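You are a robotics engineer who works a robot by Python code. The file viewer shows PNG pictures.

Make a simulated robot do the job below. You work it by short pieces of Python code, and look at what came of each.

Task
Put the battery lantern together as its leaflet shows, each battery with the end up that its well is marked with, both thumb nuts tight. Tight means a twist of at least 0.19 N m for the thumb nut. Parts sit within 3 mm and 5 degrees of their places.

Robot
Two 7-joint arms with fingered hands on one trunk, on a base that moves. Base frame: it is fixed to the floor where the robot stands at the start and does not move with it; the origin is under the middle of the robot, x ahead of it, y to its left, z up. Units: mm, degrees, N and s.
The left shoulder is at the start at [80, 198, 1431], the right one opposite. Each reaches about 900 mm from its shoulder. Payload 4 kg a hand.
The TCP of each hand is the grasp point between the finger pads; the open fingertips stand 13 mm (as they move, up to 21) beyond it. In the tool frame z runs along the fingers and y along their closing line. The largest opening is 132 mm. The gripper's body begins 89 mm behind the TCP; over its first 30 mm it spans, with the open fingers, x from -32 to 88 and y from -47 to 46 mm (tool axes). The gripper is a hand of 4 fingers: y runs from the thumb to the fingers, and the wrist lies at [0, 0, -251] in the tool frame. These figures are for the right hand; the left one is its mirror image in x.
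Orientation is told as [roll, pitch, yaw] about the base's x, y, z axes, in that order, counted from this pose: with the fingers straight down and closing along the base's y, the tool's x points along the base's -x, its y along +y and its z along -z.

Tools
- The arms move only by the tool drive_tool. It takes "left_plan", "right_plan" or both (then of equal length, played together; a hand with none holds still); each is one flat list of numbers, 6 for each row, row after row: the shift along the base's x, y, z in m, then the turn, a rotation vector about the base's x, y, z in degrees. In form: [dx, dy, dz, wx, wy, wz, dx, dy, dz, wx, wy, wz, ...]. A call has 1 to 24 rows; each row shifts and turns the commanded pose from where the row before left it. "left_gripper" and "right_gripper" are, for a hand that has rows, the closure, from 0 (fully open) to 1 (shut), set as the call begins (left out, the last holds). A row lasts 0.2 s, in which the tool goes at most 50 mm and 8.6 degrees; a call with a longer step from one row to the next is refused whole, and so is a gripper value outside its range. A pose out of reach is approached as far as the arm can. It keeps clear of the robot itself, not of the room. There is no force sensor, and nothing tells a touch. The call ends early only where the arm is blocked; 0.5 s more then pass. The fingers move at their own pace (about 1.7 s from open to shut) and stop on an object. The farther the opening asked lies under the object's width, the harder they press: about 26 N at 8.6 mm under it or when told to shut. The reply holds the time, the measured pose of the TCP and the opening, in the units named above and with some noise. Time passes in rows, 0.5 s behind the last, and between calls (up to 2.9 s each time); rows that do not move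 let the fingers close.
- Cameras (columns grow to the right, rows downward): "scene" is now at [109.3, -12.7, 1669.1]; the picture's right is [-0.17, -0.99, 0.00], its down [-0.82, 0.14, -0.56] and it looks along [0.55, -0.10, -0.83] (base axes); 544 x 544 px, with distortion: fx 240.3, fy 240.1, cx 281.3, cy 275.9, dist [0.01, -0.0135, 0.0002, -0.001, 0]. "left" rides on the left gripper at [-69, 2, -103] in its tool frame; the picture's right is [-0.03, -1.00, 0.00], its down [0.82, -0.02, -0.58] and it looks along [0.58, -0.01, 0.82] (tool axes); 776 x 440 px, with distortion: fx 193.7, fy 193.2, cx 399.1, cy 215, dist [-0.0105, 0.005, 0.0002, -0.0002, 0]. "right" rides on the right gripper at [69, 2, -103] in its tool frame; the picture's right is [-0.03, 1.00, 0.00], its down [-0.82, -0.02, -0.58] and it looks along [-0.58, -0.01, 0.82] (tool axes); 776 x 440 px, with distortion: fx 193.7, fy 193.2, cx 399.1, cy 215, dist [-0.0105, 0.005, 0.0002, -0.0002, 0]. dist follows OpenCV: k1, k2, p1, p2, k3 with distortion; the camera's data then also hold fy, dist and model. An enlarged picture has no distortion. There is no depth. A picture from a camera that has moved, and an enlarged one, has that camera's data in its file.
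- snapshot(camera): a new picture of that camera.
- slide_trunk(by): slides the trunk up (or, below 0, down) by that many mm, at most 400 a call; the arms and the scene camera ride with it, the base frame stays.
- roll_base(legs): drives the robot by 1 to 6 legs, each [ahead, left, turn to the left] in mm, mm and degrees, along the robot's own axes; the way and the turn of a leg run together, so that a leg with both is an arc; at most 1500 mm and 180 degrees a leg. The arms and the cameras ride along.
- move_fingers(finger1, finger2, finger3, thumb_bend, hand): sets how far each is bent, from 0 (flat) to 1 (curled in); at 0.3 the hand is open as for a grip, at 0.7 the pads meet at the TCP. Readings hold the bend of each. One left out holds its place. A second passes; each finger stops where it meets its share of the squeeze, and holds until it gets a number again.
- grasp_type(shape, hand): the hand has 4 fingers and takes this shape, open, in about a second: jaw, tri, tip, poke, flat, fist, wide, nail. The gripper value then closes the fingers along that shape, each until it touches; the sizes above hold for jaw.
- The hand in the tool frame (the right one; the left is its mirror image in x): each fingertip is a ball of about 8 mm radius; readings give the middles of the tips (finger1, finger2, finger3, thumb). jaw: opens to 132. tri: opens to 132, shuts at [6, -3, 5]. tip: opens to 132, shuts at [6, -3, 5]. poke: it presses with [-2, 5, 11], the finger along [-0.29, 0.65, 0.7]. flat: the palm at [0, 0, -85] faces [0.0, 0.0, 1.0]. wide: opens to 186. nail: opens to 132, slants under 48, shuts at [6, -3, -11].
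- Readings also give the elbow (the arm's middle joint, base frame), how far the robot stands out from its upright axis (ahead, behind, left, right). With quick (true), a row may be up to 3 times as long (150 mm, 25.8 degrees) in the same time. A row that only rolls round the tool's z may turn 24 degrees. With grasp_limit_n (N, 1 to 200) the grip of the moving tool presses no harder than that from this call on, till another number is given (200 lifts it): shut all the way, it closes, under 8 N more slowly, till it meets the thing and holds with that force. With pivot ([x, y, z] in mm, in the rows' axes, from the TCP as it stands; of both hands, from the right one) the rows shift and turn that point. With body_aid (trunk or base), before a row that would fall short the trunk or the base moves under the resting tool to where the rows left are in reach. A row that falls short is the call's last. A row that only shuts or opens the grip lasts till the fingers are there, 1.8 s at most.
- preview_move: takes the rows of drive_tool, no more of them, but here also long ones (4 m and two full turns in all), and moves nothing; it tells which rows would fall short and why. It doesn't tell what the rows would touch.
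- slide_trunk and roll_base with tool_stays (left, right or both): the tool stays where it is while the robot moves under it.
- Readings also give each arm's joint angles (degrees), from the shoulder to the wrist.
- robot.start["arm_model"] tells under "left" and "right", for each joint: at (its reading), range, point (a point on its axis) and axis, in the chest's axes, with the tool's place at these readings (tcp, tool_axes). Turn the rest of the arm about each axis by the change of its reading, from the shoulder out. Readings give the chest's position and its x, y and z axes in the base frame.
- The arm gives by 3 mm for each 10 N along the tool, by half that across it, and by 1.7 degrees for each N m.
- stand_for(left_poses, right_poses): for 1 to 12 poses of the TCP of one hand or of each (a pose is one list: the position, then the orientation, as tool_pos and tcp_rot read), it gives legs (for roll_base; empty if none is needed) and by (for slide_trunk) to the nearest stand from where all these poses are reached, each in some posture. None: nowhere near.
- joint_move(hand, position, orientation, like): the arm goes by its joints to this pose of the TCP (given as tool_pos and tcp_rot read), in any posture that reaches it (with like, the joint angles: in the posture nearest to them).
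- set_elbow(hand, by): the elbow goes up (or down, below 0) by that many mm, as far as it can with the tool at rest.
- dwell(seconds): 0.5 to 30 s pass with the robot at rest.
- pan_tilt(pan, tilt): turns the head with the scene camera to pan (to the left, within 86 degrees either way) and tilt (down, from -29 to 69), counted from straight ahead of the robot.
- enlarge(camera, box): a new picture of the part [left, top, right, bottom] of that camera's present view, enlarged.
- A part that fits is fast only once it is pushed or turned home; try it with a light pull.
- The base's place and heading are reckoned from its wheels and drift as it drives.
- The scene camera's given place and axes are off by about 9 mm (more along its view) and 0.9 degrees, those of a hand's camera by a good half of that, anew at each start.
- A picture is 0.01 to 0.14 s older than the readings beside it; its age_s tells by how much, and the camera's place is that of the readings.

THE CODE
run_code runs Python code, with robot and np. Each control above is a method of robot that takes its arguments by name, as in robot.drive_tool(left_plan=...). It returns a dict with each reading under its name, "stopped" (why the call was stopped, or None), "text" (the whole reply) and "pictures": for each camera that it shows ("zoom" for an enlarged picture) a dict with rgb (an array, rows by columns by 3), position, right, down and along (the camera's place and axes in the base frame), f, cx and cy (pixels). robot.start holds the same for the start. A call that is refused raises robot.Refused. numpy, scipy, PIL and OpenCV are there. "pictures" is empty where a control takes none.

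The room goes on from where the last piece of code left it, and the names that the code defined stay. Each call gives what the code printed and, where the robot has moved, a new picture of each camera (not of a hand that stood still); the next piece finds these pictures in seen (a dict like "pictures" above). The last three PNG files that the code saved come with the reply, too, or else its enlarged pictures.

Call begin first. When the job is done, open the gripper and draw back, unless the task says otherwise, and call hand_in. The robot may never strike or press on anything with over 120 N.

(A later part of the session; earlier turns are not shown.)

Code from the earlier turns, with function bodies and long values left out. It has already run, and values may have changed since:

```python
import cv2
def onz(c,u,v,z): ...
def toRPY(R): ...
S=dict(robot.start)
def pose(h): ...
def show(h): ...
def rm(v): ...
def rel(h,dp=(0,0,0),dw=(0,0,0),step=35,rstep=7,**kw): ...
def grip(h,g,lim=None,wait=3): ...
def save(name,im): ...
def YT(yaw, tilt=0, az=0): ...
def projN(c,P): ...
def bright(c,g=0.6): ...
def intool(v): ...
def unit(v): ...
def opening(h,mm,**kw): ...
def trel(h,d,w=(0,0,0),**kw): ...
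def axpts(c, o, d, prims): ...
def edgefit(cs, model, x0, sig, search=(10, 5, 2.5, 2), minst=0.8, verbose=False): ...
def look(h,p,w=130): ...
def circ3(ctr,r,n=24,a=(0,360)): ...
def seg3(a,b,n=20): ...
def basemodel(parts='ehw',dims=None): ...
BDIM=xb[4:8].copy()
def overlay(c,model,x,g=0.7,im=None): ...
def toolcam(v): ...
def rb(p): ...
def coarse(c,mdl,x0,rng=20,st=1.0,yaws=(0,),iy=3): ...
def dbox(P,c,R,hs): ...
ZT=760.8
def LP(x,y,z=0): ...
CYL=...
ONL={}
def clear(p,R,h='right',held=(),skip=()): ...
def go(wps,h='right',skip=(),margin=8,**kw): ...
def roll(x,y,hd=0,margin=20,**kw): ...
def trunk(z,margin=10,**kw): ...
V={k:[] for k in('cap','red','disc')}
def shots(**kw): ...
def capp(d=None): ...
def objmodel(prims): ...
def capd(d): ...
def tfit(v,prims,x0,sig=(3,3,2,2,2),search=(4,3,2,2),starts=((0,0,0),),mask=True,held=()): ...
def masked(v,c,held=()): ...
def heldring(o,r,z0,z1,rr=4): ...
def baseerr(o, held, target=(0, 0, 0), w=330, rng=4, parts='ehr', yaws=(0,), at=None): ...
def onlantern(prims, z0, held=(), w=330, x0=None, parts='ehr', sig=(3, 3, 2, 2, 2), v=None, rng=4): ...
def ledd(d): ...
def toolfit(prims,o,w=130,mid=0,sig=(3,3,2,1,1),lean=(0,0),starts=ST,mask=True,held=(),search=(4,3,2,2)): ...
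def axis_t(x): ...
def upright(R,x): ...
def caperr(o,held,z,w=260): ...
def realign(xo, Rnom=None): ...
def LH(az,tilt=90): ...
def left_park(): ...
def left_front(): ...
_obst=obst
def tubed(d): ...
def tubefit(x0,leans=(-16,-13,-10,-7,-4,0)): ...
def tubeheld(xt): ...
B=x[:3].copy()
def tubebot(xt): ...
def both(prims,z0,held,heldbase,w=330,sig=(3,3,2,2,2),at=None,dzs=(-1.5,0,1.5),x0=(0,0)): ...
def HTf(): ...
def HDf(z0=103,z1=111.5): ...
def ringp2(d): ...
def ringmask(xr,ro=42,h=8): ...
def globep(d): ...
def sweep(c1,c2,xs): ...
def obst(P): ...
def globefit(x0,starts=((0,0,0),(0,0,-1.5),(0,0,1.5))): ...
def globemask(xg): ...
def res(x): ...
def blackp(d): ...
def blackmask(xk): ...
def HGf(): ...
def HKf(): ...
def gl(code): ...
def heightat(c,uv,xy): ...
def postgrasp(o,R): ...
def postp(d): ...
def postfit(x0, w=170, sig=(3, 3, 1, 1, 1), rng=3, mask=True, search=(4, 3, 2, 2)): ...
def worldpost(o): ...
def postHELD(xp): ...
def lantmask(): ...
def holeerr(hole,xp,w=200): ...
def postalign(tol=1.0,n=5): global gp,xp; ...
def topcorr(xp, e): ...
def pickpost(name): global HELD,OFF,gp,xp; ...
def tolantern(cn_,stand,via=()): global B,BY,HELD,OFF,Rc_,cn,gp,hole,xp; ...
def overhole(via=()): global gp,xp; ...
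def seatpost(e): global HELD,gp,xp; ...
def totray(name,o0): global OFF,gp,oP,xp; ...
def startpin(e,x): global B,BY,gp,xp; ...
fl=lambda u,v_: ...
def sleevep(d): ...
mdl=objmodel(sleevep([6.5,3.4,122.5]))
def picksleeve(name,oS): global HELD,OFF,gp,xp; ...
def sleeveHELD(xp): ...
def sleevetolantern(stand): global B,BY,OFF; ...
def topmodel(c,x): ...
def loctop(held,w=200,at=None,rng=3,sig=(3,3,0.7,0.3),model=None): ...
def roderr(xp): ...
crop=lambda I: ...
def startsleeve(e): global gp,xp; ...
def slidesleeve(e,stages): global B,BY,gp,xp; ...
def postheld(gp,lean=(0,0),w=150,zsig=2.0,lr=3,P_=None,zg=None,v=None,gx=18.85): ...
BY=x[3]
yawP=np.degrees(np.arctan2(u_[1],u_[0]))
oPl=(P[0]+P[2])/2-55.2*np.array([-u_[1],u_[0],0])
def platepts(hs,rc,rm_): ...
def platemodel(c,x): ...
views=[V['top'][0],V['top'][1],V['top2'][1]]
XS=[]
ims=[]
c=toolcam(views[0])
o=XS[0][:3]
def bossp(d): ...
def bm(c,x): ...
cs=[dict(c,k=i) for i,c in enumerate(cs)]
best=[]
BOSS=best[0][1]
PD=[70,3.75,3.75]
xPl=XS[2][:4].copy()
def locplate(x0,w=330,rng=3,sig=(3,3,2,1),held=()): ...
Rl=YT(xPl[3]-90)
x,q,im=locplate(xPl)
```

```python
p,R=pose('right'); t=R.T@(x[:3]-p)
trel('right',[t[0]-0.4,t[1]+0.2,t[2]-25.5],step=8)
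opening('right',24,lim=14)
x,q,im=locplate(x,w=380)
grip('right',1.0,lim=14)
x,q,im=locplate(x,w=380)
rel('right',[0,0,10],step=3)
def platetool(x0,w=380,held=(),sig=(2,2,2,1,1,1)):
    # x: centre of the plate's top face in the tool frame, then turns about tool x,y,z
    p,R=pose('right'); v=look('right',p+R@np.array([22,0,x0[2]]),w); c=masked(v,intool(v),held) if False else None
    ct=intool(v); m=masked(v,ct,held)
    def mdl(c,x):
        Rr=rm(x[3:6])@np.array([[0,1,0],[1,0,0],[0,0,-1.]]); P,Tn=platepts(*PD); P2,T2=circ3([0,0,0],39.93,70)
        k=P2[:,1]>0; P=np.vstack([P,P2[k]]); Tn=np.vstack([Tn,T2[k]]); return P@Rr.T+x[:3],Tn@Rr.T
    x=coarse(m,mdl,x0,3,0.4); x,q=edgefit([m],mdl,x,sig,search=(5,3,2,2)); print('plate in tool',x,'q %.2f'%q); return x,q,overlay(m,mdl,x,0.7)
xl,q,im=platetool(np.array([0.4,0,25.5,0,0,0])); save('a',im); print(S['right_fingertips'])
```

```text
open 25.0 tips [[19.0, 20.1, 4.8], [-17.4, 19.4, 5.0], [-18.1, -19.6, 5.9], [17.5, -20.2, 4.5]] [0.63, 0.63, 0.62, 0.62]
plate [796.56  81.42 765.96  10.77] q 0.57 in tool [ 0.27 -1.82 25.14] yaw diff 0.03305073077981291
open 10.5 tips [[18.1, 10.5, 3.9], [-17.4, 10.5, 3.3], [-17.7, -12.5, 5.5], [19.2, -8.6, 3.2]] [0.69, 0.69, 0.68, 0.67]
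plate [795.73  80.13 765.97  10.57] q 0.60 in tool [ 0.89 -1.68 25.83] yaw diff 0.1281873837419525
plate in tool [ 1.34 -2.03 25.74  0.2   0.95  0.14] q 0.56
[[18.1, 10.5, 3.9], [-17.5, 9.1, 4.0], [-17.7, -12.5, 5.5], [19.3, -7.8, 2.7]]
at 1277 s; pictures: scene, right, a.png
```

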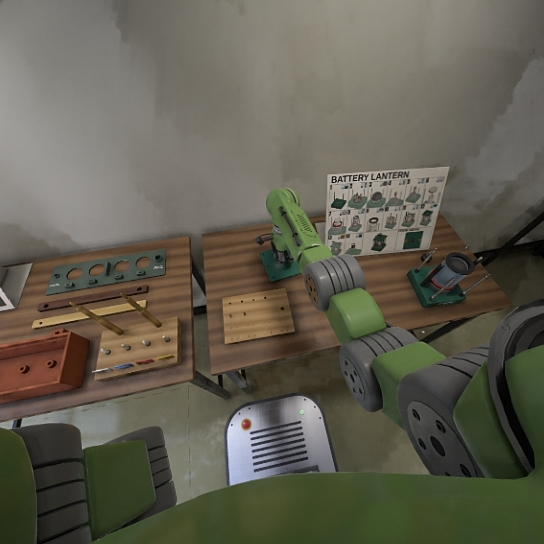

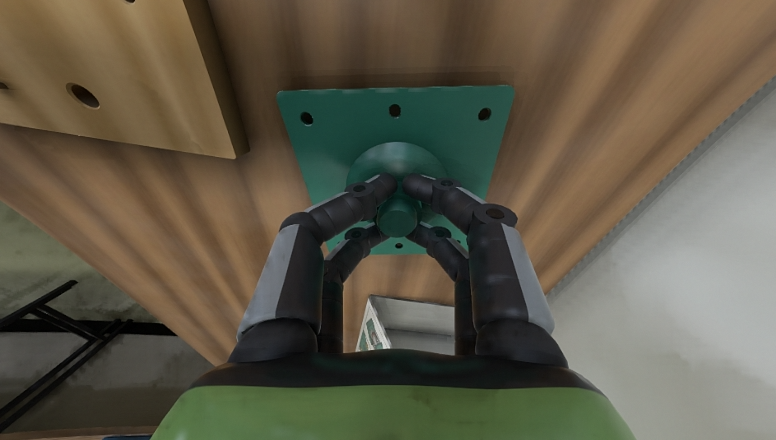

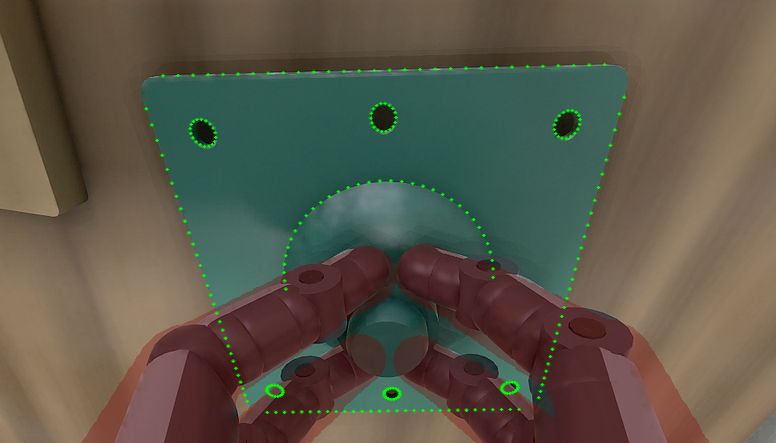

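```python
del CYL['top']; del CYL['boss']
def plateHELD(xl):
    L=[]
    for y in np.linspace(-67,67,24): L.append((np.array([-67,y,xl[2]+2.5])+[xl[0],xl[1],0],np.array([67,y,xl[2]+2.5])+[xl[0],xl[1],0],3))
    return L
HELD=plateHELD(xl)
rel('right',[0,0,15],step=3); rel('right',[0,0,-15],step=3); rel('right',[0,0,15],step=5)
xl,q,im=platetool(xl); save('a',im); print(S['right_fingertips'])
```

```text
plate in tool [ 1.39 -2.1  25.77  0.25  1.02  0.27] q 0.55
[[18.1, 10.5, 3.9], [-17.5, 9.1, 4.0], [-17.7, -12.5, 5.5], [19.3, -7.8, 2.7]]
at 1281 s; pictures: scene, right, a.png
```

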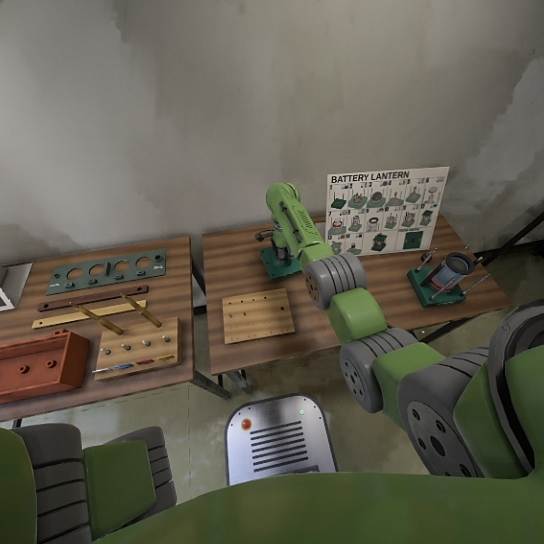

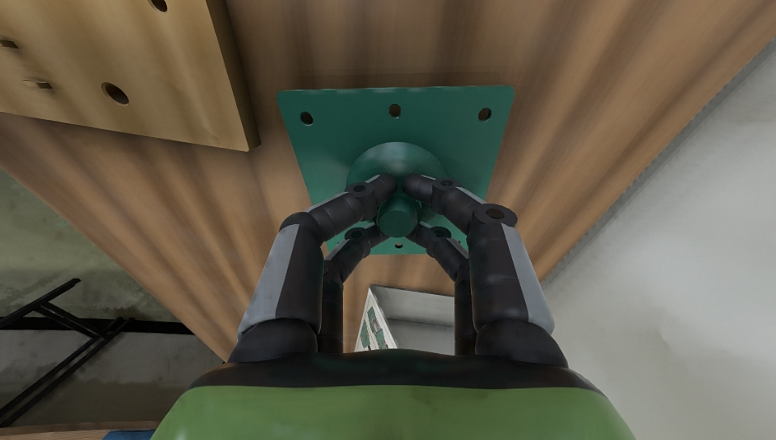

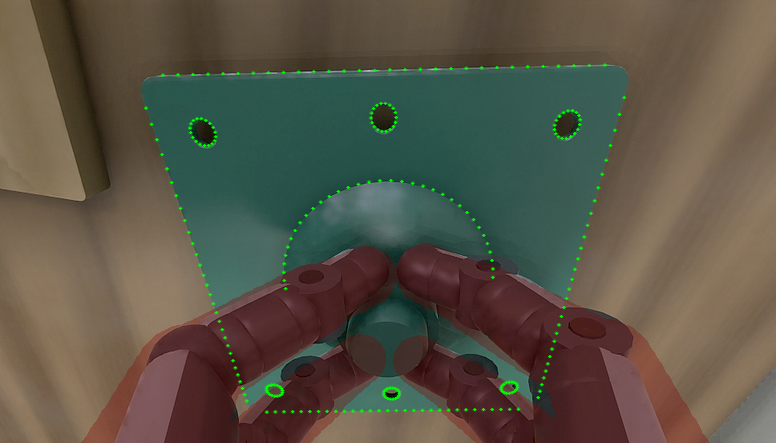

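```python
go([([780,70,880],Rl),([740,40,950],YT(-88))],skip=['table'],step=20)
trunk(1345)
roll(30,-130); OFF=np.array([-2,3.,0])
xl,q,im=platetool(xl)
Rpl=np.array([[0,1,0],[1,0,0],[0,0,-1.]])
def platepose(xl,pos,yaw):
    # tool pose that puts the plate's top centre at pos, level, with the given yaw
    R=rm([0,0,yaw])@(rm(xl[3:6])@Rpl).T; return np.array(pos)-R@xl[:3],R
p,R=platepose(xl,LP(0,-45,185),BY); print(p,toRPY(R))
go([(p+[0,120,10],R),(p,R)],step=20,fix=1)
def platemask(xl):
    Rr=rm(xl[3:6])@Rpl; return [(xl[:3]+Rr@[-68,y,-2.5],xl[:3]+Rr@[68,y,-2.5],3) for y in np.linspace(-68,68,40)]
rod=np.array([0,58.16,142.7])
def topmodel2(c,x):
    Rz=rm([0,0,x[3]]); L=lambda *a: x[:3]+Rz@np.array(a,float); up=[0,0,1]; out=[basemodel('e',BDIM)(c,x)]
    out.append(axpts(c,L(0.04,-0.6,0),up,[('c',123.4,41,-180,180,60)]))
    for sx in(1,-1):
        out.append(axpts(c,L(0,58.16*sx,0),up,[('c',122,6.9,-180,180,24),('c',141.3,2.95,80,280,16),('c',142.7,2.05,-180,180,14)]))
        for sy in(1,-1): out.append(axpts(c,L(55.2*sx,55.2*sy,0),up,[('s',25,115,3.95,14),('c',122.5,3.95,-100,100,10),('c',0,5.85,-70,70,10)]))
    return np.vstack([o[0] for o in out]),np.vstack([o[1] for o in out])
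x,q,v,im=loctop(platemask(xl),w=260,at=LP(0,50,100),rng=12,model=topmodel2); print(x,q); save('a',im)
```

```text
clear [(33.1, 'tray'), (72.1, 'leaflet'), (88.4, 'stand'), (137.1, 's1')]
right pos [739.8, 39.4, 950.7] rot [-0.4, -0.2, -87.7] open 10.0 q [-4.1, 7.8, 85.8, 13.0, 50.9, -136.1, 53.0] t 1284.4 stopped None
chest [171.5, 200.2, 1342.1] None
robot [28.8, -133.0, 0.3] [28.2, -132.5, 1342.5] None
plate in tool [ 1.14 -2.29 25.94  0.35  1.34  0.81] q 0.53
[ 596.82 -476.81 1006.98] [  0.34  -1.35 -91.56]
clear [(38.0, 'rod-1'), (38.8, 'rod+1'), (44.5, 'post-1-1'), (45.2, 'post1-1')]
right pos [598.7, -477.7, 1006.1] rot [-0.2, -1.5, -91.7] open 9.8 q [16.1, 12.7, 74.4, 19.4, 48.7, -134.7, 35.5] t 1293.3 stopped None
[ 594.96 -430.16  795.1    -2.1 ] 0.36875
at 1293 s; pictures: scene, right, left, a.png
```

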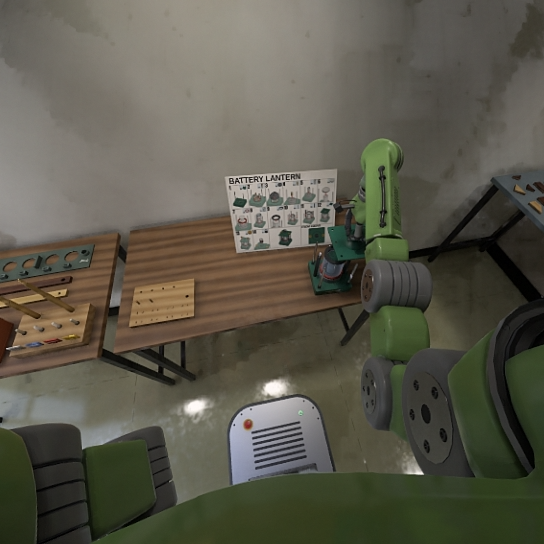

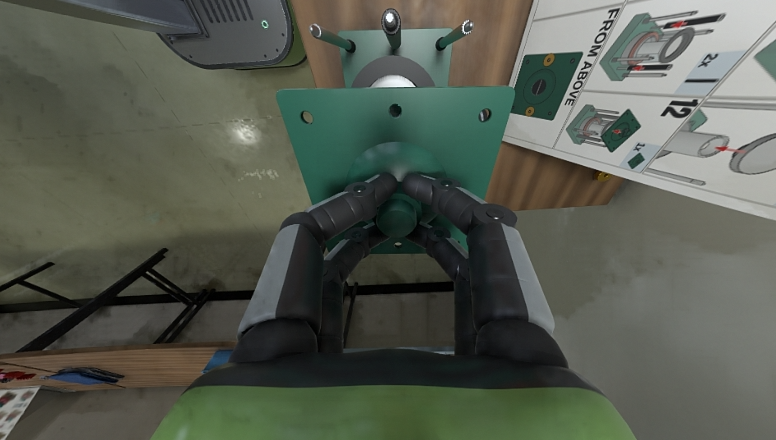

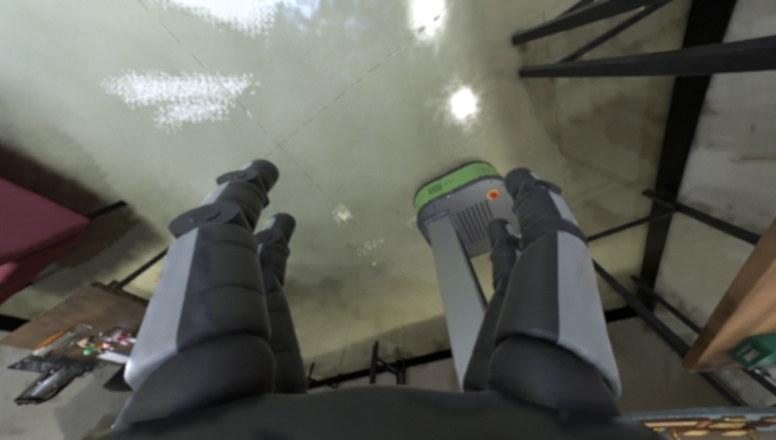

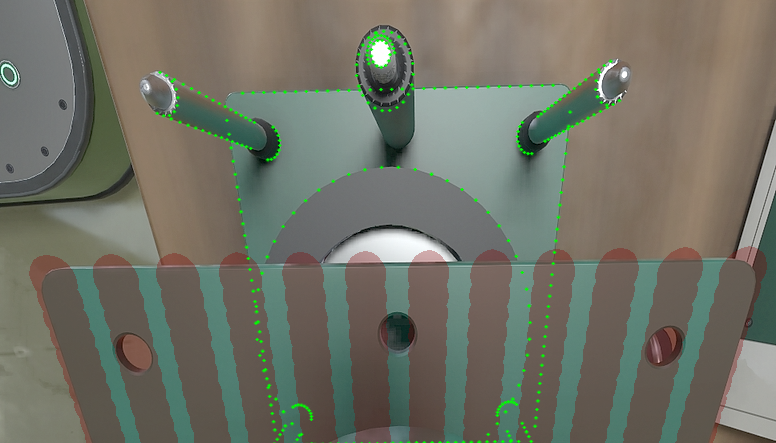

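```python
B[:2]=x[:2]; BY=x[3]
def plateerr(w=280,rng=3):
    global xl
    xl,q,im1=platetool(xl)
    v=look('right',LP(0,55,120),w); c=masked(v,toolcam(v)); ct=intool(v); Rr=rm(xl[3:6])@Rpl
    m=np.zeros(c['rgb'].shape[:2],np.uint8); cv2.fillConvexPoly(m,cv2.convexHull(projN(ct,np.array([xl[:3]+Rr@[a*70.6,b*70.6,z] for a in(1,-1) for b in(1,-1) for z in(0,-5)])).astype(np.int32)),1); c['rgb'][m>0]=np.nan
    x=coarse(c,topmodel2,np.r_[B,BY],rng,0.4); x,q=edgefit([c],topmodel2,x,(3,3,0.7,0.5),search=(4,3,2,2)); p,R=v['tool']
    Rw=R@Rr; yaw=np.degrees(np.arctan2(Rw[1,0],Rw[0,0])); e=x[:3]+[0,0,128.4]-(p+R@xl[:3])
    print('lantern',x,'q %.2f'%q,'err',e,'dyaw %.2f'%(x[3]-yaw),'plate normal',Rw[:,2]); return e,x[3]-yaw,Rw[:,2],x,overlay(c,topmodel2,x)
def platemove(d,dyaw,nrm,step=8):
    p,R=pose('right'); w=np.degrees(np.cross(nrm,[0,0,1]))+[0,0,dyaw]; o=R@xl[:3]
    rel('right',np.array(d)+o-rm(w)@o,w,step=step)
e,dy,nrm,x,im=plateerr()
off=rm([0,0,BY])@np.array([0,-24,26.])
platemove(e+off,dy,nrm)
e,dy,nrm,x,im=plateerr(); save('a',im); print('rest',e+off)
```

```text
plate in tool [ 1.36 -2.36 25.88  0.15  1.36  0.63] q 0.53
lantern [ 594.97 -430.17  795.13   -2.09] q 0.36 err [ -1.3   46.78 -56.68] dyaw 0.24 plate normal [0.01 0.   1.  ]
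plate in tool [ 1.37 -2.44 25.84  0.09  1.43  0.69] q 0.56
lantern [ 593.98 -429.45  796.78   -2.07] q 0.27 err [  2.41  23.11 -24.05] dyaw 0.02 plate normal [-0. -0.  1.]
rest [ 1.53 -0.87  1.95]
at 1295 s; pictures: scene, right, a.png
```

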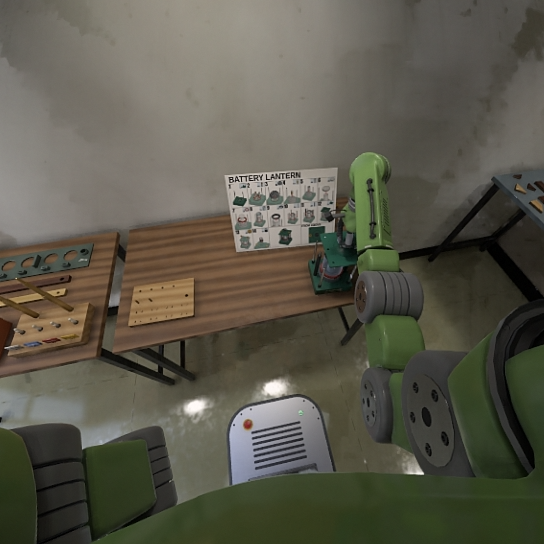

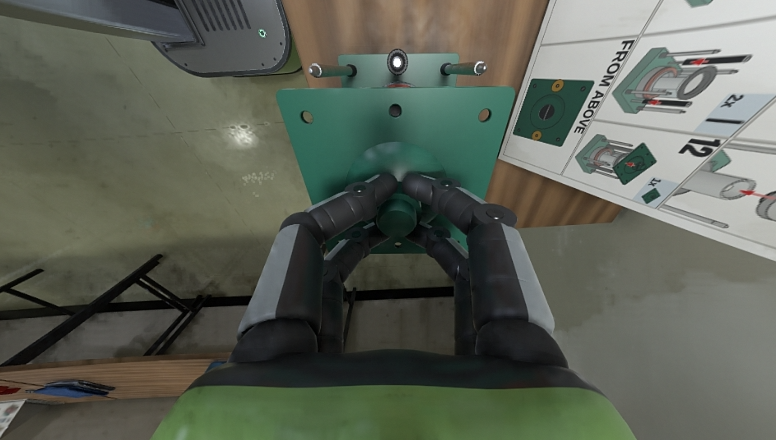

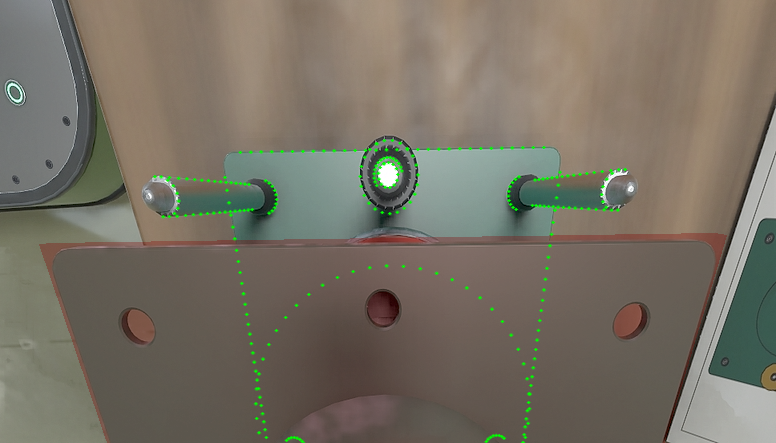

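```python
B[:2]=x[:2]; BY=x[3]
rel('right',[e[0],e[1],0],step=6)
def rodinhole(dz):
    # dz: rod tip below the plate's top face
    global xl
    xl,q,im1=platetool(xl); p,R=pose('right'); Rr=rm(xl[3:6])@Rpl; h=xl[:3]+Rr@[0,58.16,0]
    v=look('right',p+R@h,130); ct=intool(v)
    mdl=lambda c,x: axpts(c,x[:3],Rr[:,2],[('c',0,2.05,-180,180,30)])
    t0=h-Rr[:,2]*dz; x=coarse(ct,mdl,t0,2.5,0.15); x,q=edgefit([ct],mdl,x,(2,2,0),search=(3,2,2))
    mh=lambda c,x: axpts(c,x[:3],Rr[:,2],[('c',0,3.85,-180,180,40)])
    e=R@(x-t0); im=overlay(ct,mdl,x,0.7); drawc=projN(ct,mh(ct,h)[0])
    for u in drawc: cv2.circle(im,(int(round(u[0])),int(round(u[1]))),1,(255,0,0),-1)
    u=projN(ct,h[None])[0].astype(int); im=cv2.resize(im[max(0,u[1]-110):u[1]+110,u[0]-190:u[0]+190],None,fx=2,fy=2)
    print('rod off hole',e,'q %.2f'%q); return e,im
e1,im=rodinhole(9.7); save('a',im)
z=look('scene',LP(0,0,130),100); save('b',bright(z,0.7))
```

```text
plate in tool [ 1.39 -2.4  25.83  0.19  1.41  0.73] q 0.50
rod off hole [-0.07  0.18 -0.  ] q 0.53
at 1297 s; pictures: scene, right, a.png, b.png
```

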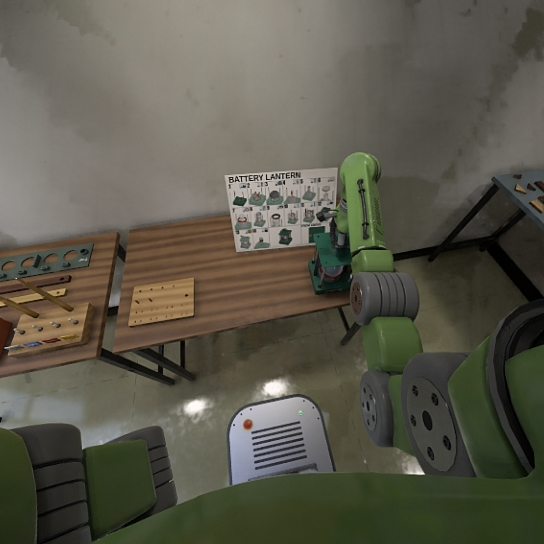

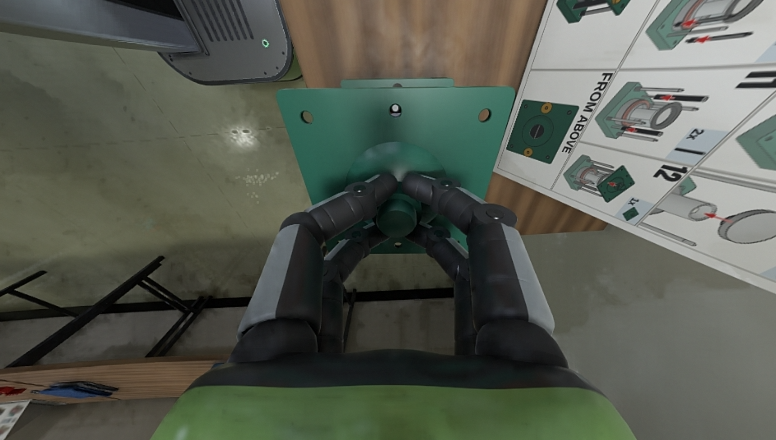

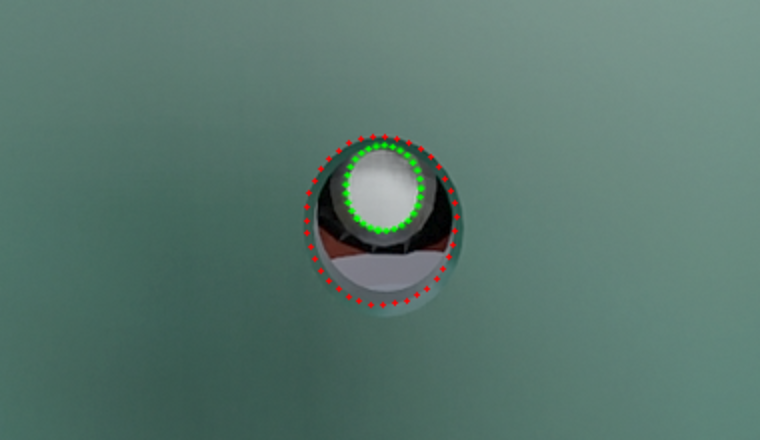

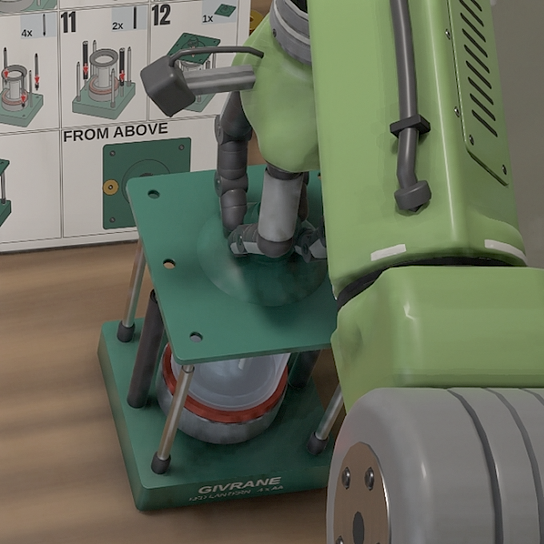

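```python
x0=xl.copy(); tot=0
for dz in(-7,-5,-4,-3,-2.5):
    rel('right',[0,0.35 if tot==0 else 0,dz],step=2); tot+=dz
    xl,q,im=platetool(xl); print(tot,np.round(xl-x0,2))
    if abs(xl[2]-x0[2])>0.6 or np.abs(xl[3:5]-x0[3:5]).max()>0.9: break
save('a',im)
z=look('scene',LP(0,0,130),100); save('b',bright(z,0.7)); show('right')
```

```text
plate in tool [ 1.39 -2.42 25.82  0.15  1.41  0.72] q 0.52
-7 [ 0.   -0.01 -0.   -0.04  0.01 -0.01]
plate in tool [ 1.42 -2.45 25.86  0.16  1.47  0.73] q 0.54
-12 [ 0.04 -0.04  0.03 -0.03  0.06 -0.01]
plate in tool [ 1.25 -2.38 25.9   0.54  1.49  1.04] q 0.51
-16 [-0.14  0.02  0.08  0.35  0.08  0.31]
plate in tool [ 1.25 -2.38 25.96  0.54  1.53  1.08] q 0.51
-19 [-0.13  0.02  0.14  0.35  0.12  0.34]
plate in tool [ 1.38 -2.38 25.82  0.36  1.39  0.85] q 0.53
-21.5 [-0.01  0.02 -0.    0.17 -0.01  0.12]
right pos [597.2, -431.1, 954.3] rot [0.2, -1.3, -91.4] open 9.8 q [11.2, 6.6, 72.3, 24.0, 44.7, -128.4, 36.1] t 1301.4 stopped None
at 1301 s; pictures: scene, right, a.png, b.png
```

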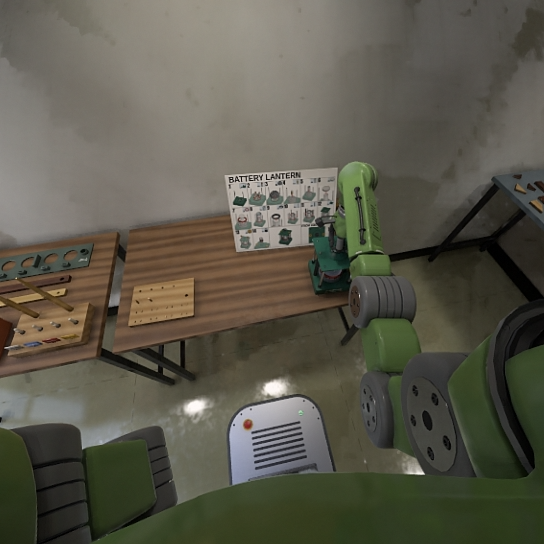

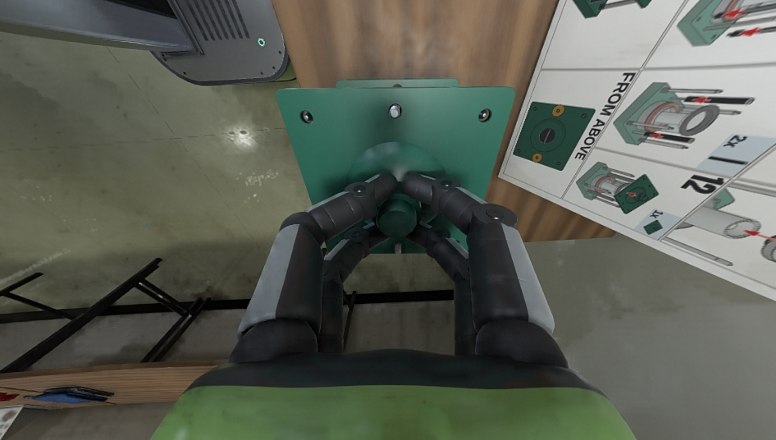

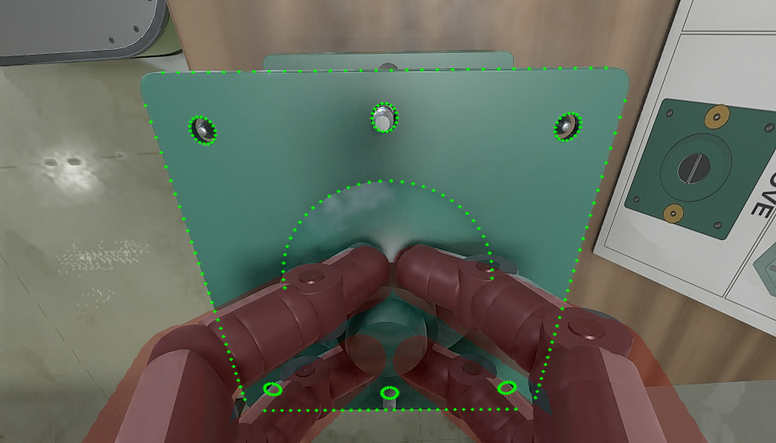

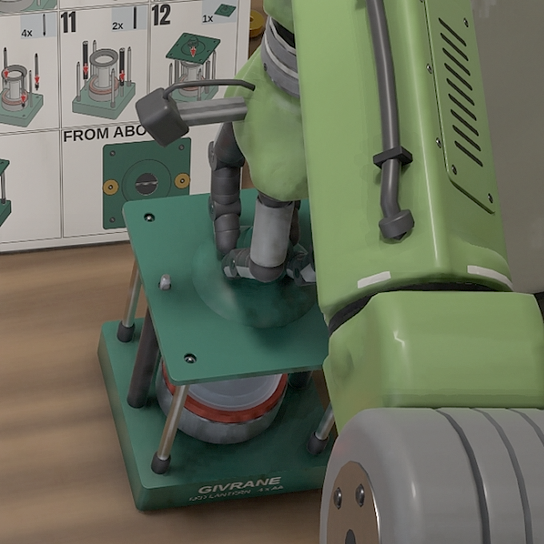

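```python
for dz in(-2,-1.5,-1.5):
    rel('right',[0,0,dz],step=2); tot+=dz
    xl,q,im=platetool(xl); print(tot,np.round(xl-x0,2),pose('right')[0])
    if abs(xl[2]-x0[2])>0.35 or np.abs(xl[3:5]-x0[3:5]).max()>0.9: break
opening('right',42); HELD=[]
ONL['plate']=(0,0,99,128.5); ONL['dome']=(0,0,40,141); ONL['boss']=(0,0,17,168)
rel('right',[0,0,50],step=10)
x,q,im=locplate(np.r_[LP(0,0,128.4),BY]); save('a',im)
```

```text
plate in tool [ 1.37 -2.3  25.88  0.48  1.49  0.85] q 0.52
-23.5 [-0.02  0.1   0.06  0.29  0.09  0.12] [ 597.2 -430.   951.7]
plate in tool [ 1.22 -2.42 25.96  0.48  1.49  1.04] q 0.49
-25.0 [-0.17 -0.01  0.13  0.29  0.08  0.31] [ 597.1 -431.1  951.4]
plate in tool [ 1.35 -2.42 25.83  0.32  1.35  0.87] q 0.49
-26.5 [-0.04 -0.01  0.    0.13 -0.06  0.14] [ 597.2 -431.1  951.2]
open 41.5 tips [[17.9, 29.8, 5.8], [-18.2, 29.1, 5.9], [-18.1, -29.2, 4.5], [17.8, -28.5, 4.4]] [0.57, 0.57, 0.57, 0.57]
plate [ 593.56 -430.02  924.83   -2.23] q 0.59 in tool [ 1.84 -2.03 74.84] yaw diff 0.8294368468345938
at 1307 s; pictures: scene, right, a.png
```

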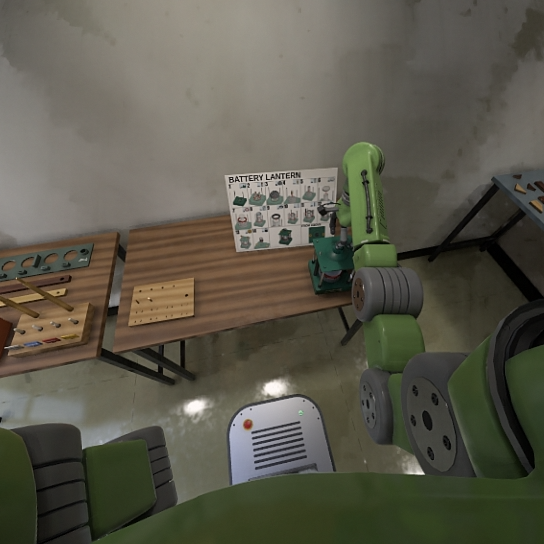

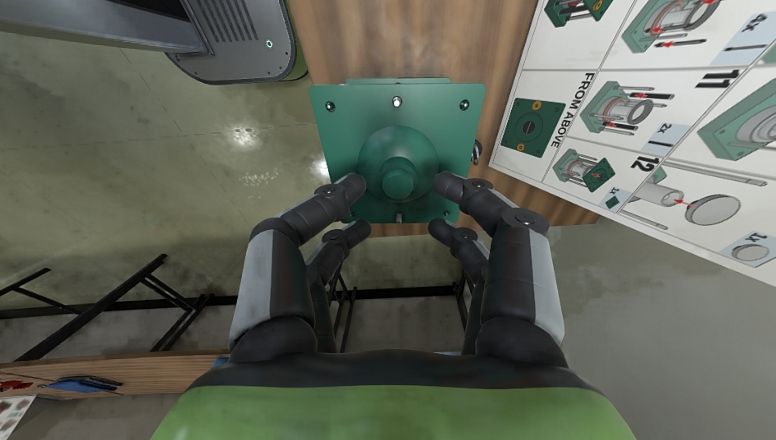

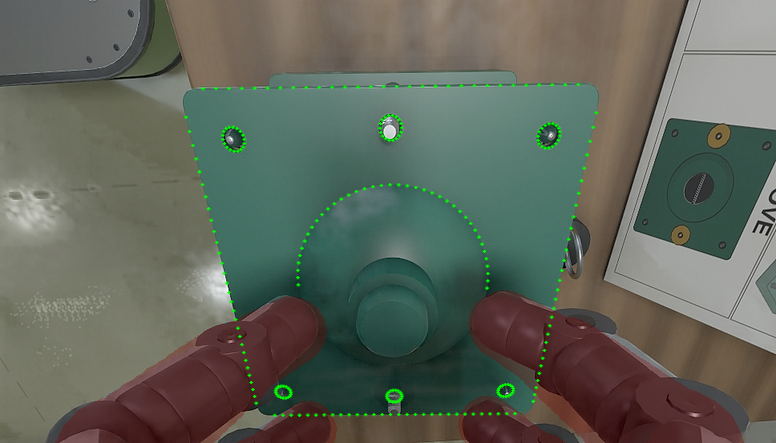

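```python
B[:2]=x[:2]+[1,0]
p,R=pose('right')
opening('right',100)
go([(p+[0,0,10],R),([595,-270,990],YT(-92,10,-92)),([592,-265,872],YT(-92,34,-92))],rstep=8)
v=look('right',LP(0,0,115),200); print(v['position']); save('a',bright(v,0.7)[::-1,::-1]); vs=v
v=look('right',LP(0,0,70),330); save('b',bright(v,0.7)[::-1,::-1])
```

```text
open 97.8 tips [[18.1, 58.0, 6.2], [-17.9, 58.3, 5.0], [-18.2, -58.1, 6.1], [18.4, -58.2, 5.7]] [0.4, 0.4, 0.4, 0.42]
clear [(45.9, 'plate'), (46.8, 'boss'), (56.1, 'dome'), (56.1, 'post-11')]
right pos [592.1, -264.1, 872.3] rot [0.3, -33.7, -92.3] open 97.9 q [-22.5, 21.1, 49.7, 11.4, 9.8, -119.0, 65.5] t 1313.4 stopped None
[ 596.8 -148.7  920.3]
at 1313 s; pictures: scene, right, a.png, b.png
```

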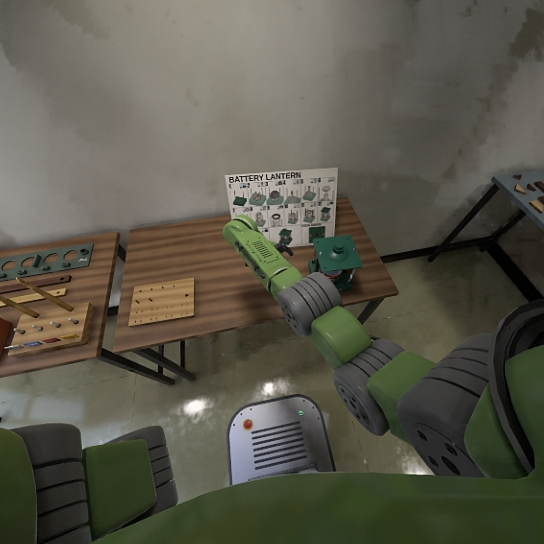

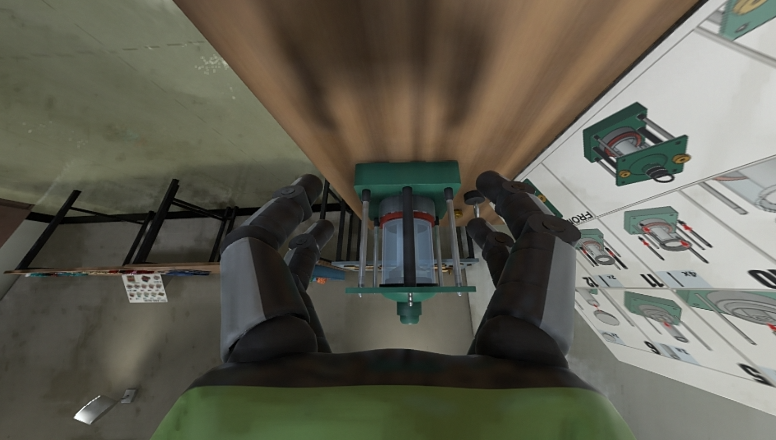

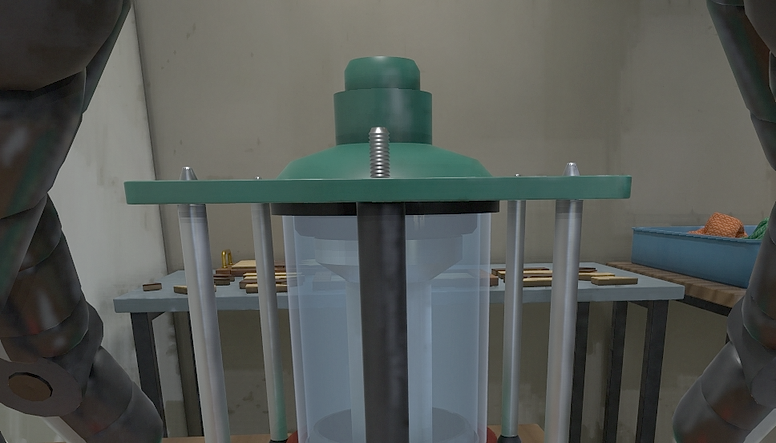

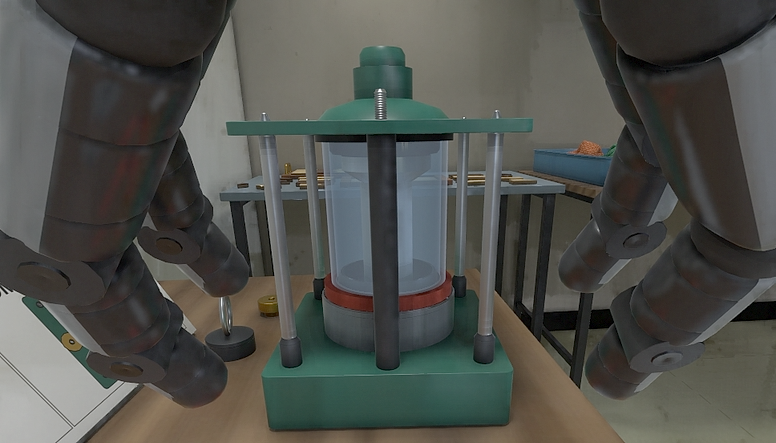

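```python
c=toolcam(vs); fl=lambda u,v_:(775-u,442-v_)
for n,uv,xy in[('rod top',(379,127),(0,58.16)),('plate top',(379,178),(0,70)),('plate bottom',(379,201),(0,70)),('boss top',(382,57),(0,11)),('step',(382,89),(0,17)),('dome top',(382,143),(0,17))]:
    print(n,heightat(c,fl(*uv),LP(*xy,0)[:2])-LP(*xy,0))
v=look('right',LP(0,58,135),130); u=projN(toolcam(v),LP(0,58.16,136)[None])[0].astype(int); save('c',cv2.resize(v['rgb'][u[1]-55:u[1]+55,u[0]-50:u[0]+50][::-1,::-1].copy(),None,fx=6,fy=6,interpolation=cv2.INTER_CUBIC))
ONL['plate']=(0,0,99,129.3)
opening('right',40)
go([([595,-270,990],YT(-92,10,-92)),([600,-290,1030],YT(-70))],rstep=8)
roll(60,-350); OFF=np.array([0,2,0.])
go([([690,-570,1010],YT(-45)),([715,-570,900],YT(-45))])
trunk(1265)
show('right')
```

```text
rod top [ -0.34   0.   142.16]
plate top [ -0.25   0.   128.68]
plate bottom [ -0.07   0.   122.83]
boss top [ -0.75   0.01 166.66]
step [ -0.59   0.01 156.6 ]
dome top [ -0.1    0.   140.61]
open 39.1 tips [[17.9, 28.1, 4.9], [-18.6, 27.8, 5.6], [-18.1, -26.7, 5.1], [18.0, -28.0, 4.1]] [0.58, 0.58, 0.58, 0.58]
clear [(38.6, 'plate'), (73.6, 'sleeve1'), (76.7, 'rod+1'), (79.3, 'post-11')]
right pos [599.9, -289.0, 1029.9] rot [0.0, 0.0, -70.2] open 39.1 q [-4.4, 9.2, 84.9, 14.5, 53.3, -138.9, 37.9] t 1319.3 stopped None
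robot [62.2, -356.1, 0.4] [59.5, -353.9, 1335.3] None
clear [(53.5, 'plate'), (67.4, 'post1-1'), (70.3, 'leaflet'), (77.3, 'boss')]
right pos [716.4, -572.4, 901.5] rot [0.2, -0.1, -45.1] open 39.1 q [2.9, 35.2, 35.5, 21.6, 36.9, -112.3, -10.5] t 1325.4 stopped None
right [(1.9, 'plate'), (10.1, 'post1-1'), (41.6, 'knob'), (43.5, 'leaflet')]
Traceback (most recent call last):
  File "code255", line 10, in <module>
    trunk(1265)
    ~~~~~^^^^^^
  File "code83", line 65, in trunk
    if not kw: _chk(np.array([0,0,z-chest()[0][2]]),margin)
               ~~~~^^^^^^^^^^^^^^^^^^^^^^^^^^^^^^^^^^^^^^^^
  File "code83", line 60, in _chk
    if c[0][0]<margin: print(h,c); raise Exception('too close')
                                   ^^^^^^^^^^^^^^^^^^^^^^^^^^^^
Exception: too close
at 1325 s; pictures: scene, right, left, c.png
```

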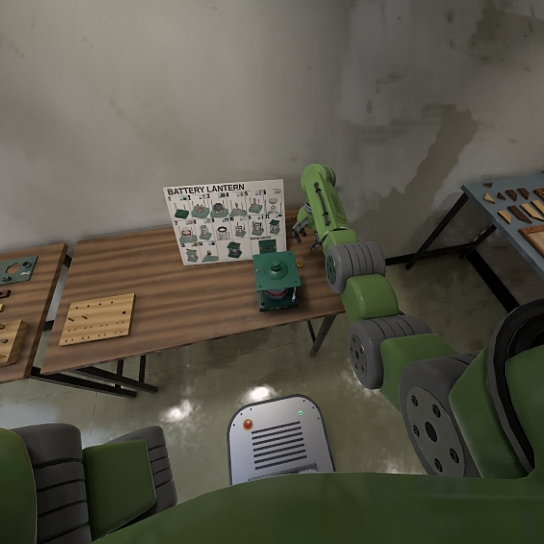

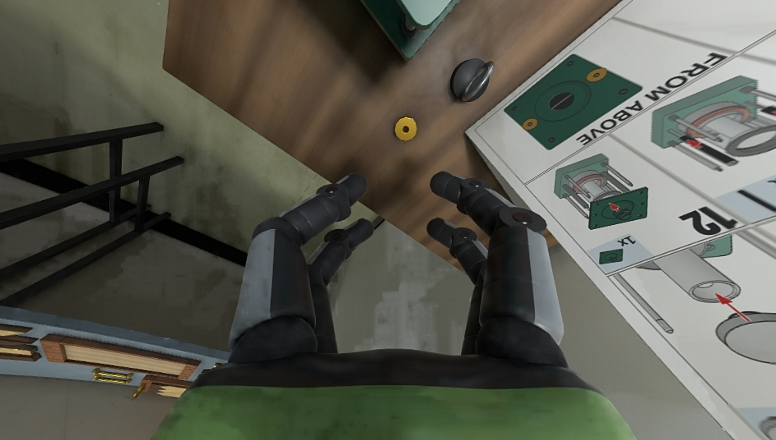

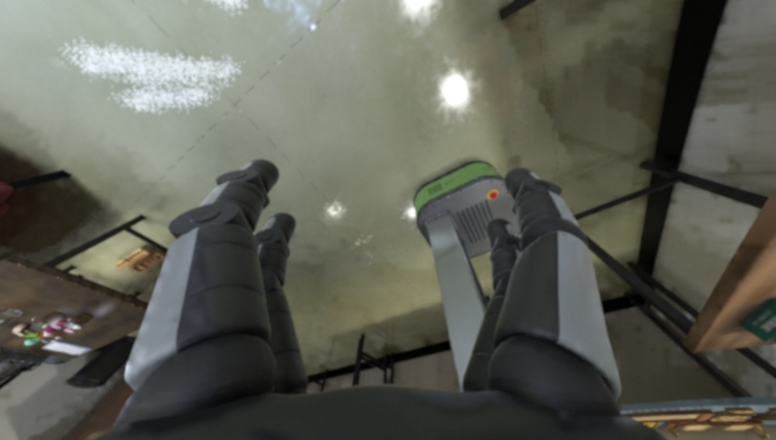

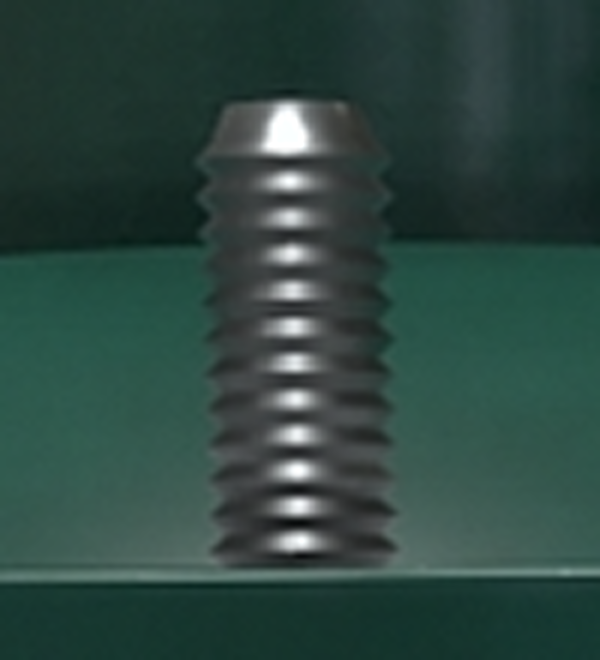

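```python
ONL.pop('plate',None); ONL.pop('dome',None); ONL['boss']=(0,0,17,157); ONL['spigot']=(0,0,13,167)
def obst(P):
    o=_obst(P); o['wall']=1046+OFF[0]-P[:,0]; o['plate']=dbox(P,LP(0,0,125.8),rm([0,0,BY]),[70,70,3])
    r=np.linalg.norm(P[:,:2]-B[:2],axis=1); z=P[:,2]-B[2]-128.8
    pr=np.array([[40,0],[37,3],[34,5.5],[28,8.5],[22,10.7],[17,12]]); t=np.linspace(0,5,41); pr=np.stack([np.interp(t,range(6),pr[:,k]) for k in(0,1)],1)
    o['dome']=np.sqrt((r[:,None]-pr[:,0])**2+(z[:,None]-pr[:,1])**2).min(1)
    return o
V['nut']=[]; shots(nut=([705,-553,770],130)); save('a',V['nut'][0]['rgb'])
rc=seen['right']; oN=onz(rc,406,128,ZT+11); oN[2]=ZT; print(oN,'knob',onz(rc,470,80,ZT+12),'leaflet corner',onz(rc,465,131,ZT))
v=look('right',LP(60,-60,0),200); save('b',v['rgb'])
for yw in range(-180,151,15):
    R=YT(yw); print(yw,clear(oN+[0,0,13]-R@[18.5,0,0],R,skip=['table'])[:3])
```

```text
[ 705.28 -548.53  760.8 ] knob [ 719.85 -473.72  772.8 ] leaflet corner [ 759.94 -504.23  760.8 ]
-180 [(-1.4, 'base'), (-0.2, 'knob'), (9.4, 'post1-1')]
-165 [(4.1, 'base'), (8.0, 'knob'), (9.4, 'post1-1')]
-150 [(13.3, 'base'), (19.8, 'knob'), (21.4, 'post1-1')]
-135 [(10.2, 'base'), (19.2, 'post1-1'), (27.8, 'plate')]
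-120 [(15.8, 'base'), (24.6, 'post1-1'), (29.7, 'plate')]
-105 [(26.0, 'base'), (33.9, 'plate'), (35.3, 'post1-1')]
-90 [(28.2, 'leaflet'), (30.6, 'plate'), (30.6, 'stand')]
-75 [(16.7, 'post1-1'), (18.5, 'plate'), (20.7, 'leaflet')]
-60 [(3.0, 'post1-1'), (10.5, 'plate'), (17.6, 'leaflet')]
-45 [(-2.3, 'post1-1'), (8.1, 'plate'), (14.9, 'leaflet')]
-30 [(5.9, 'post1-1'), (7.8, 'knob'), (8.0, 'leaflet')]
-15 [(-0.3, 'knob'), (5.4, 'leaflet'), (7.8, 'stand')]
0 [(-0.6, 'knob'), (5.3, 'leaflet'), (9.8, 'stand')]
15 [(-5.2, 'knob'), (12.3, 'leaflet'), (18.2, 'stand')]
30 [(-12.0, 'knob'), (13.9, 'base'), (22.5, 'leaflet')]
45 [(-4.6, 'knob'), (10.1, 'base'), (18.2, 'leaflet')]
60 [(5.9, 'knob'), (8.1, 'leaflet'), (9.6, 'stand')]
75 [(1.5, 'base'), (4.7, 'leaflet'), (7.6, 'stand')]
90 [(0.4, 'base'), (10.6, 'leaflet'), (11.7, 'post1-1')]
105 [(5.7, 'knob'), (10.9, 'base'), (12.0, 'plate')]
120 [(-4.8, 'knob'), (9.7, 'plate'), (17.7, 'leaflet')]
135 [(-12.2, 'knob'), (9.0, 'plate'), (20.9, 'leaflet')]
150 [(-5.0, 'knob'), (10.1, 'plate'), (17.7, 'base')]
at 1325 s; pictures: a.png, b.png
```

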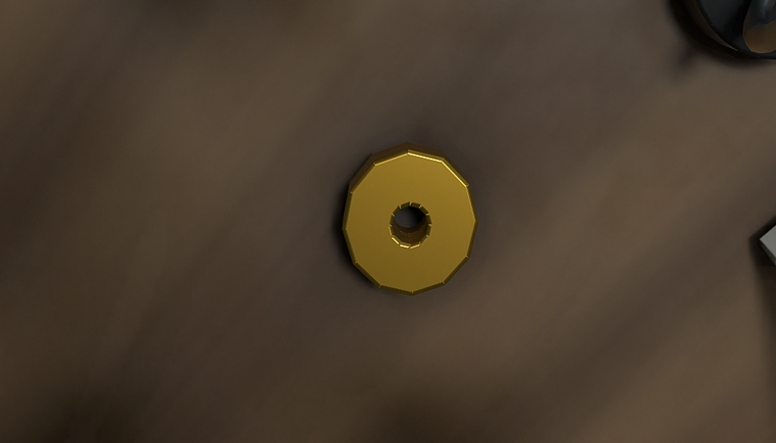

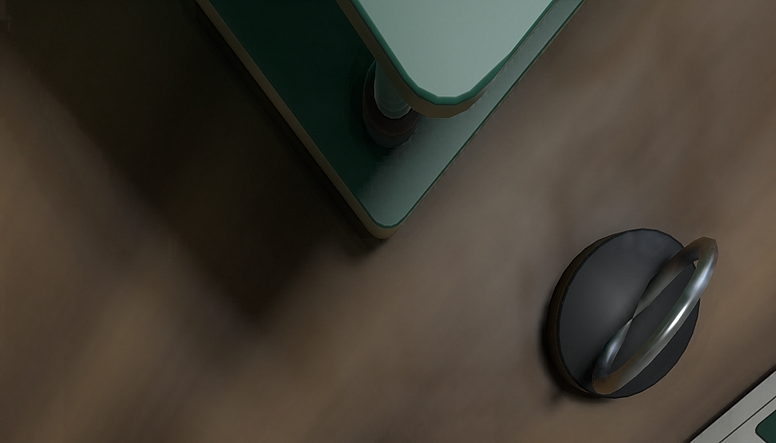

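```python
OFF=np.array([2,8.,0]); CYL['knob']=([718,-482],18,812)
c=toolcam(v); print('base corner',onz(c,384,226,796),'expected',LP(68.8,-68.8,0))
Rn=YT(-97)
go([(oN+[0,0,125]-Rn@[18.5,0,0],Rn)])
trunk(1265)
go([(oN+[0,0,45]-Rn@[18.5,0,0],Rn)],fix=1)
shots(nut=(oN+[0,0,8],130))
def poly(o,Rm,r,z,n=12,k=5,sides=None):
    P=[];Tn=[]
    for i in (range(n) if sides is None else sides):
        a=np.radians(360/n*(i-0.5)); b=np.radians(360/n*(i+0.5)); A=np.array([r*np.cos(a),r*np.sin(a),z]); Bp=np.array([r*np.cos(b),r*np.sin(b),z])
        for t in np.linspace(0.15,0.85,k): P.append(A+t*(Bp-A)); Tn.append(unit(Bp-A))
    return np.array(P)@Rm.T+o,np.array(Tn)@Rm.T
def nutpts(c,o,Rm,d):
    # o: centre of the top face; flats face the azimuths 0,30,.. of Rm
    rn,ch,th,rh=d; m=Rm.T@(np.array(c['position'])-o); az=np.degrees(np.arctan2(m[1],m[0])); dist=np.hypot(m[0],m[1])
    near=[i for i in range(12) if dist*np.cos(np.radians(30*i-az))>rn+4]; far=[i for i in range(12) if dist*np.cos(np.radians(30*i-az))<rn-2]
    L=[poly(o,Rm,rn-ch,0),poly(o,Rm,rn,-ch,sides=far),axpts(c,o,Rm[:,2],[('c',0,rh,-180,180,24)])]
    if near: L.append(poly(o,Rm,rn,-th,sides=near))
    return np.vstack([l[0] for l in L]),np.vstack([l[1] for l in L])
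cs=[dict(toolcam(v_),k=i) for i,v_ in enumerate(V['nut'])]
best=[]
for yw in range(0,30,5):
    XX=[coarse(c,lambda c,x:nutpts(c,x[:3],rm([0,0,yw]),[13,0.7,7,3.9]),oN+[0,0,11.5],4,0.3) for c in cs]
    mdl=lambda c,x: nutpts(c,x[:3]+x[8+3*c['k']:11+3*c['k']],rm([0,0,x[3]]),x[4:8])
    o=(XX[0]+XX[1])/2; x,q=edgefit(cs,mdl,np.r_[o,yw,13,0.7,7,3.9,XX[0]-o,XX[1]-o],[2,2,2,4,0.5,0.3,2,0.4]+[0.6]*6,search=(6,4,3,2)); best.append((q,x))
q,x=max(best,key=lambda t:t[0]); print(q,x); save('a',overlay(cs[0],mdl,x,0.7)); save('b',overlay(cs[1],mdl,x,0.7))
```

```text
base corner [ 659.67 -502.75  796.  ] expected [ 660.83 -501.26  796.  ]
clear [(30.9, 'plate'), (42.1, 'post1-1'), (66.6, 'sleeve-1'), (69.8, 'rod-1')]
right pos [703.0, -566.6, 885.8] rot [0.0, -0.2, -97.0] open 39.1 q [2.1, 30.4, 43.6, 14.8, 34.3, -107.9, 39.8] t 1328.0 stopped None
chest [60.1, -351.8, 1265.7] None
clear [(28.3, 'plate'), (31.0, 'table'), (37.4, 'base'), (39.6, 'post1-1')]
right pos [703.8, -567.3, 806.6] rot [-0.2, 0.1, -97.5] open 39.1 q [2.4, 31.1, 40.6, 16.6, 34.3, -107.1, 39.6] t 1330.6 stopped None
Traceback (most recent call last):
  File "code257", line 26, in <module>
    o=(XX[0]+XX[1])/2; x,q=edgefit(cs,mdl,np.r_[o,yw,13,0.7,7,3.9,XX[0]-o,XX[1]-o],[2,2,2,4,0.5,0.3,2,0.4]+[0.6]*6,search=(6,4,3,2)); best.append((q,x))
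                           ~~~~~~~^^^^^^^^^^^^^^^^^^^^^^^^^^^^^^^^^^^^^^^^^^^^^^^^^^^^^^^^^^^^^^^^^^^^^^^^^^^^^^^^^^^^^^^^^^^^^^^^^^
  File "code47", line 35, in edgefit
    o=least_squares(f,x[fr]); x[fr]=o.x
  File "code47", line 32, in f
    for c,(q,n,ok) in zip(cs,obs): out.append((((projN(c,model(c,xx)[0])-q)*n).sum(1))[ok]/max(0.4,sr/5))
                                                 ~~~~~~~~~~~~~~~~~~~~~~~^~
ValueError: operands could not be broadcast together with shapes (139,2) (134,2)
at 1331 s; pictures: scene, right, left, 1970_zoom.png
```

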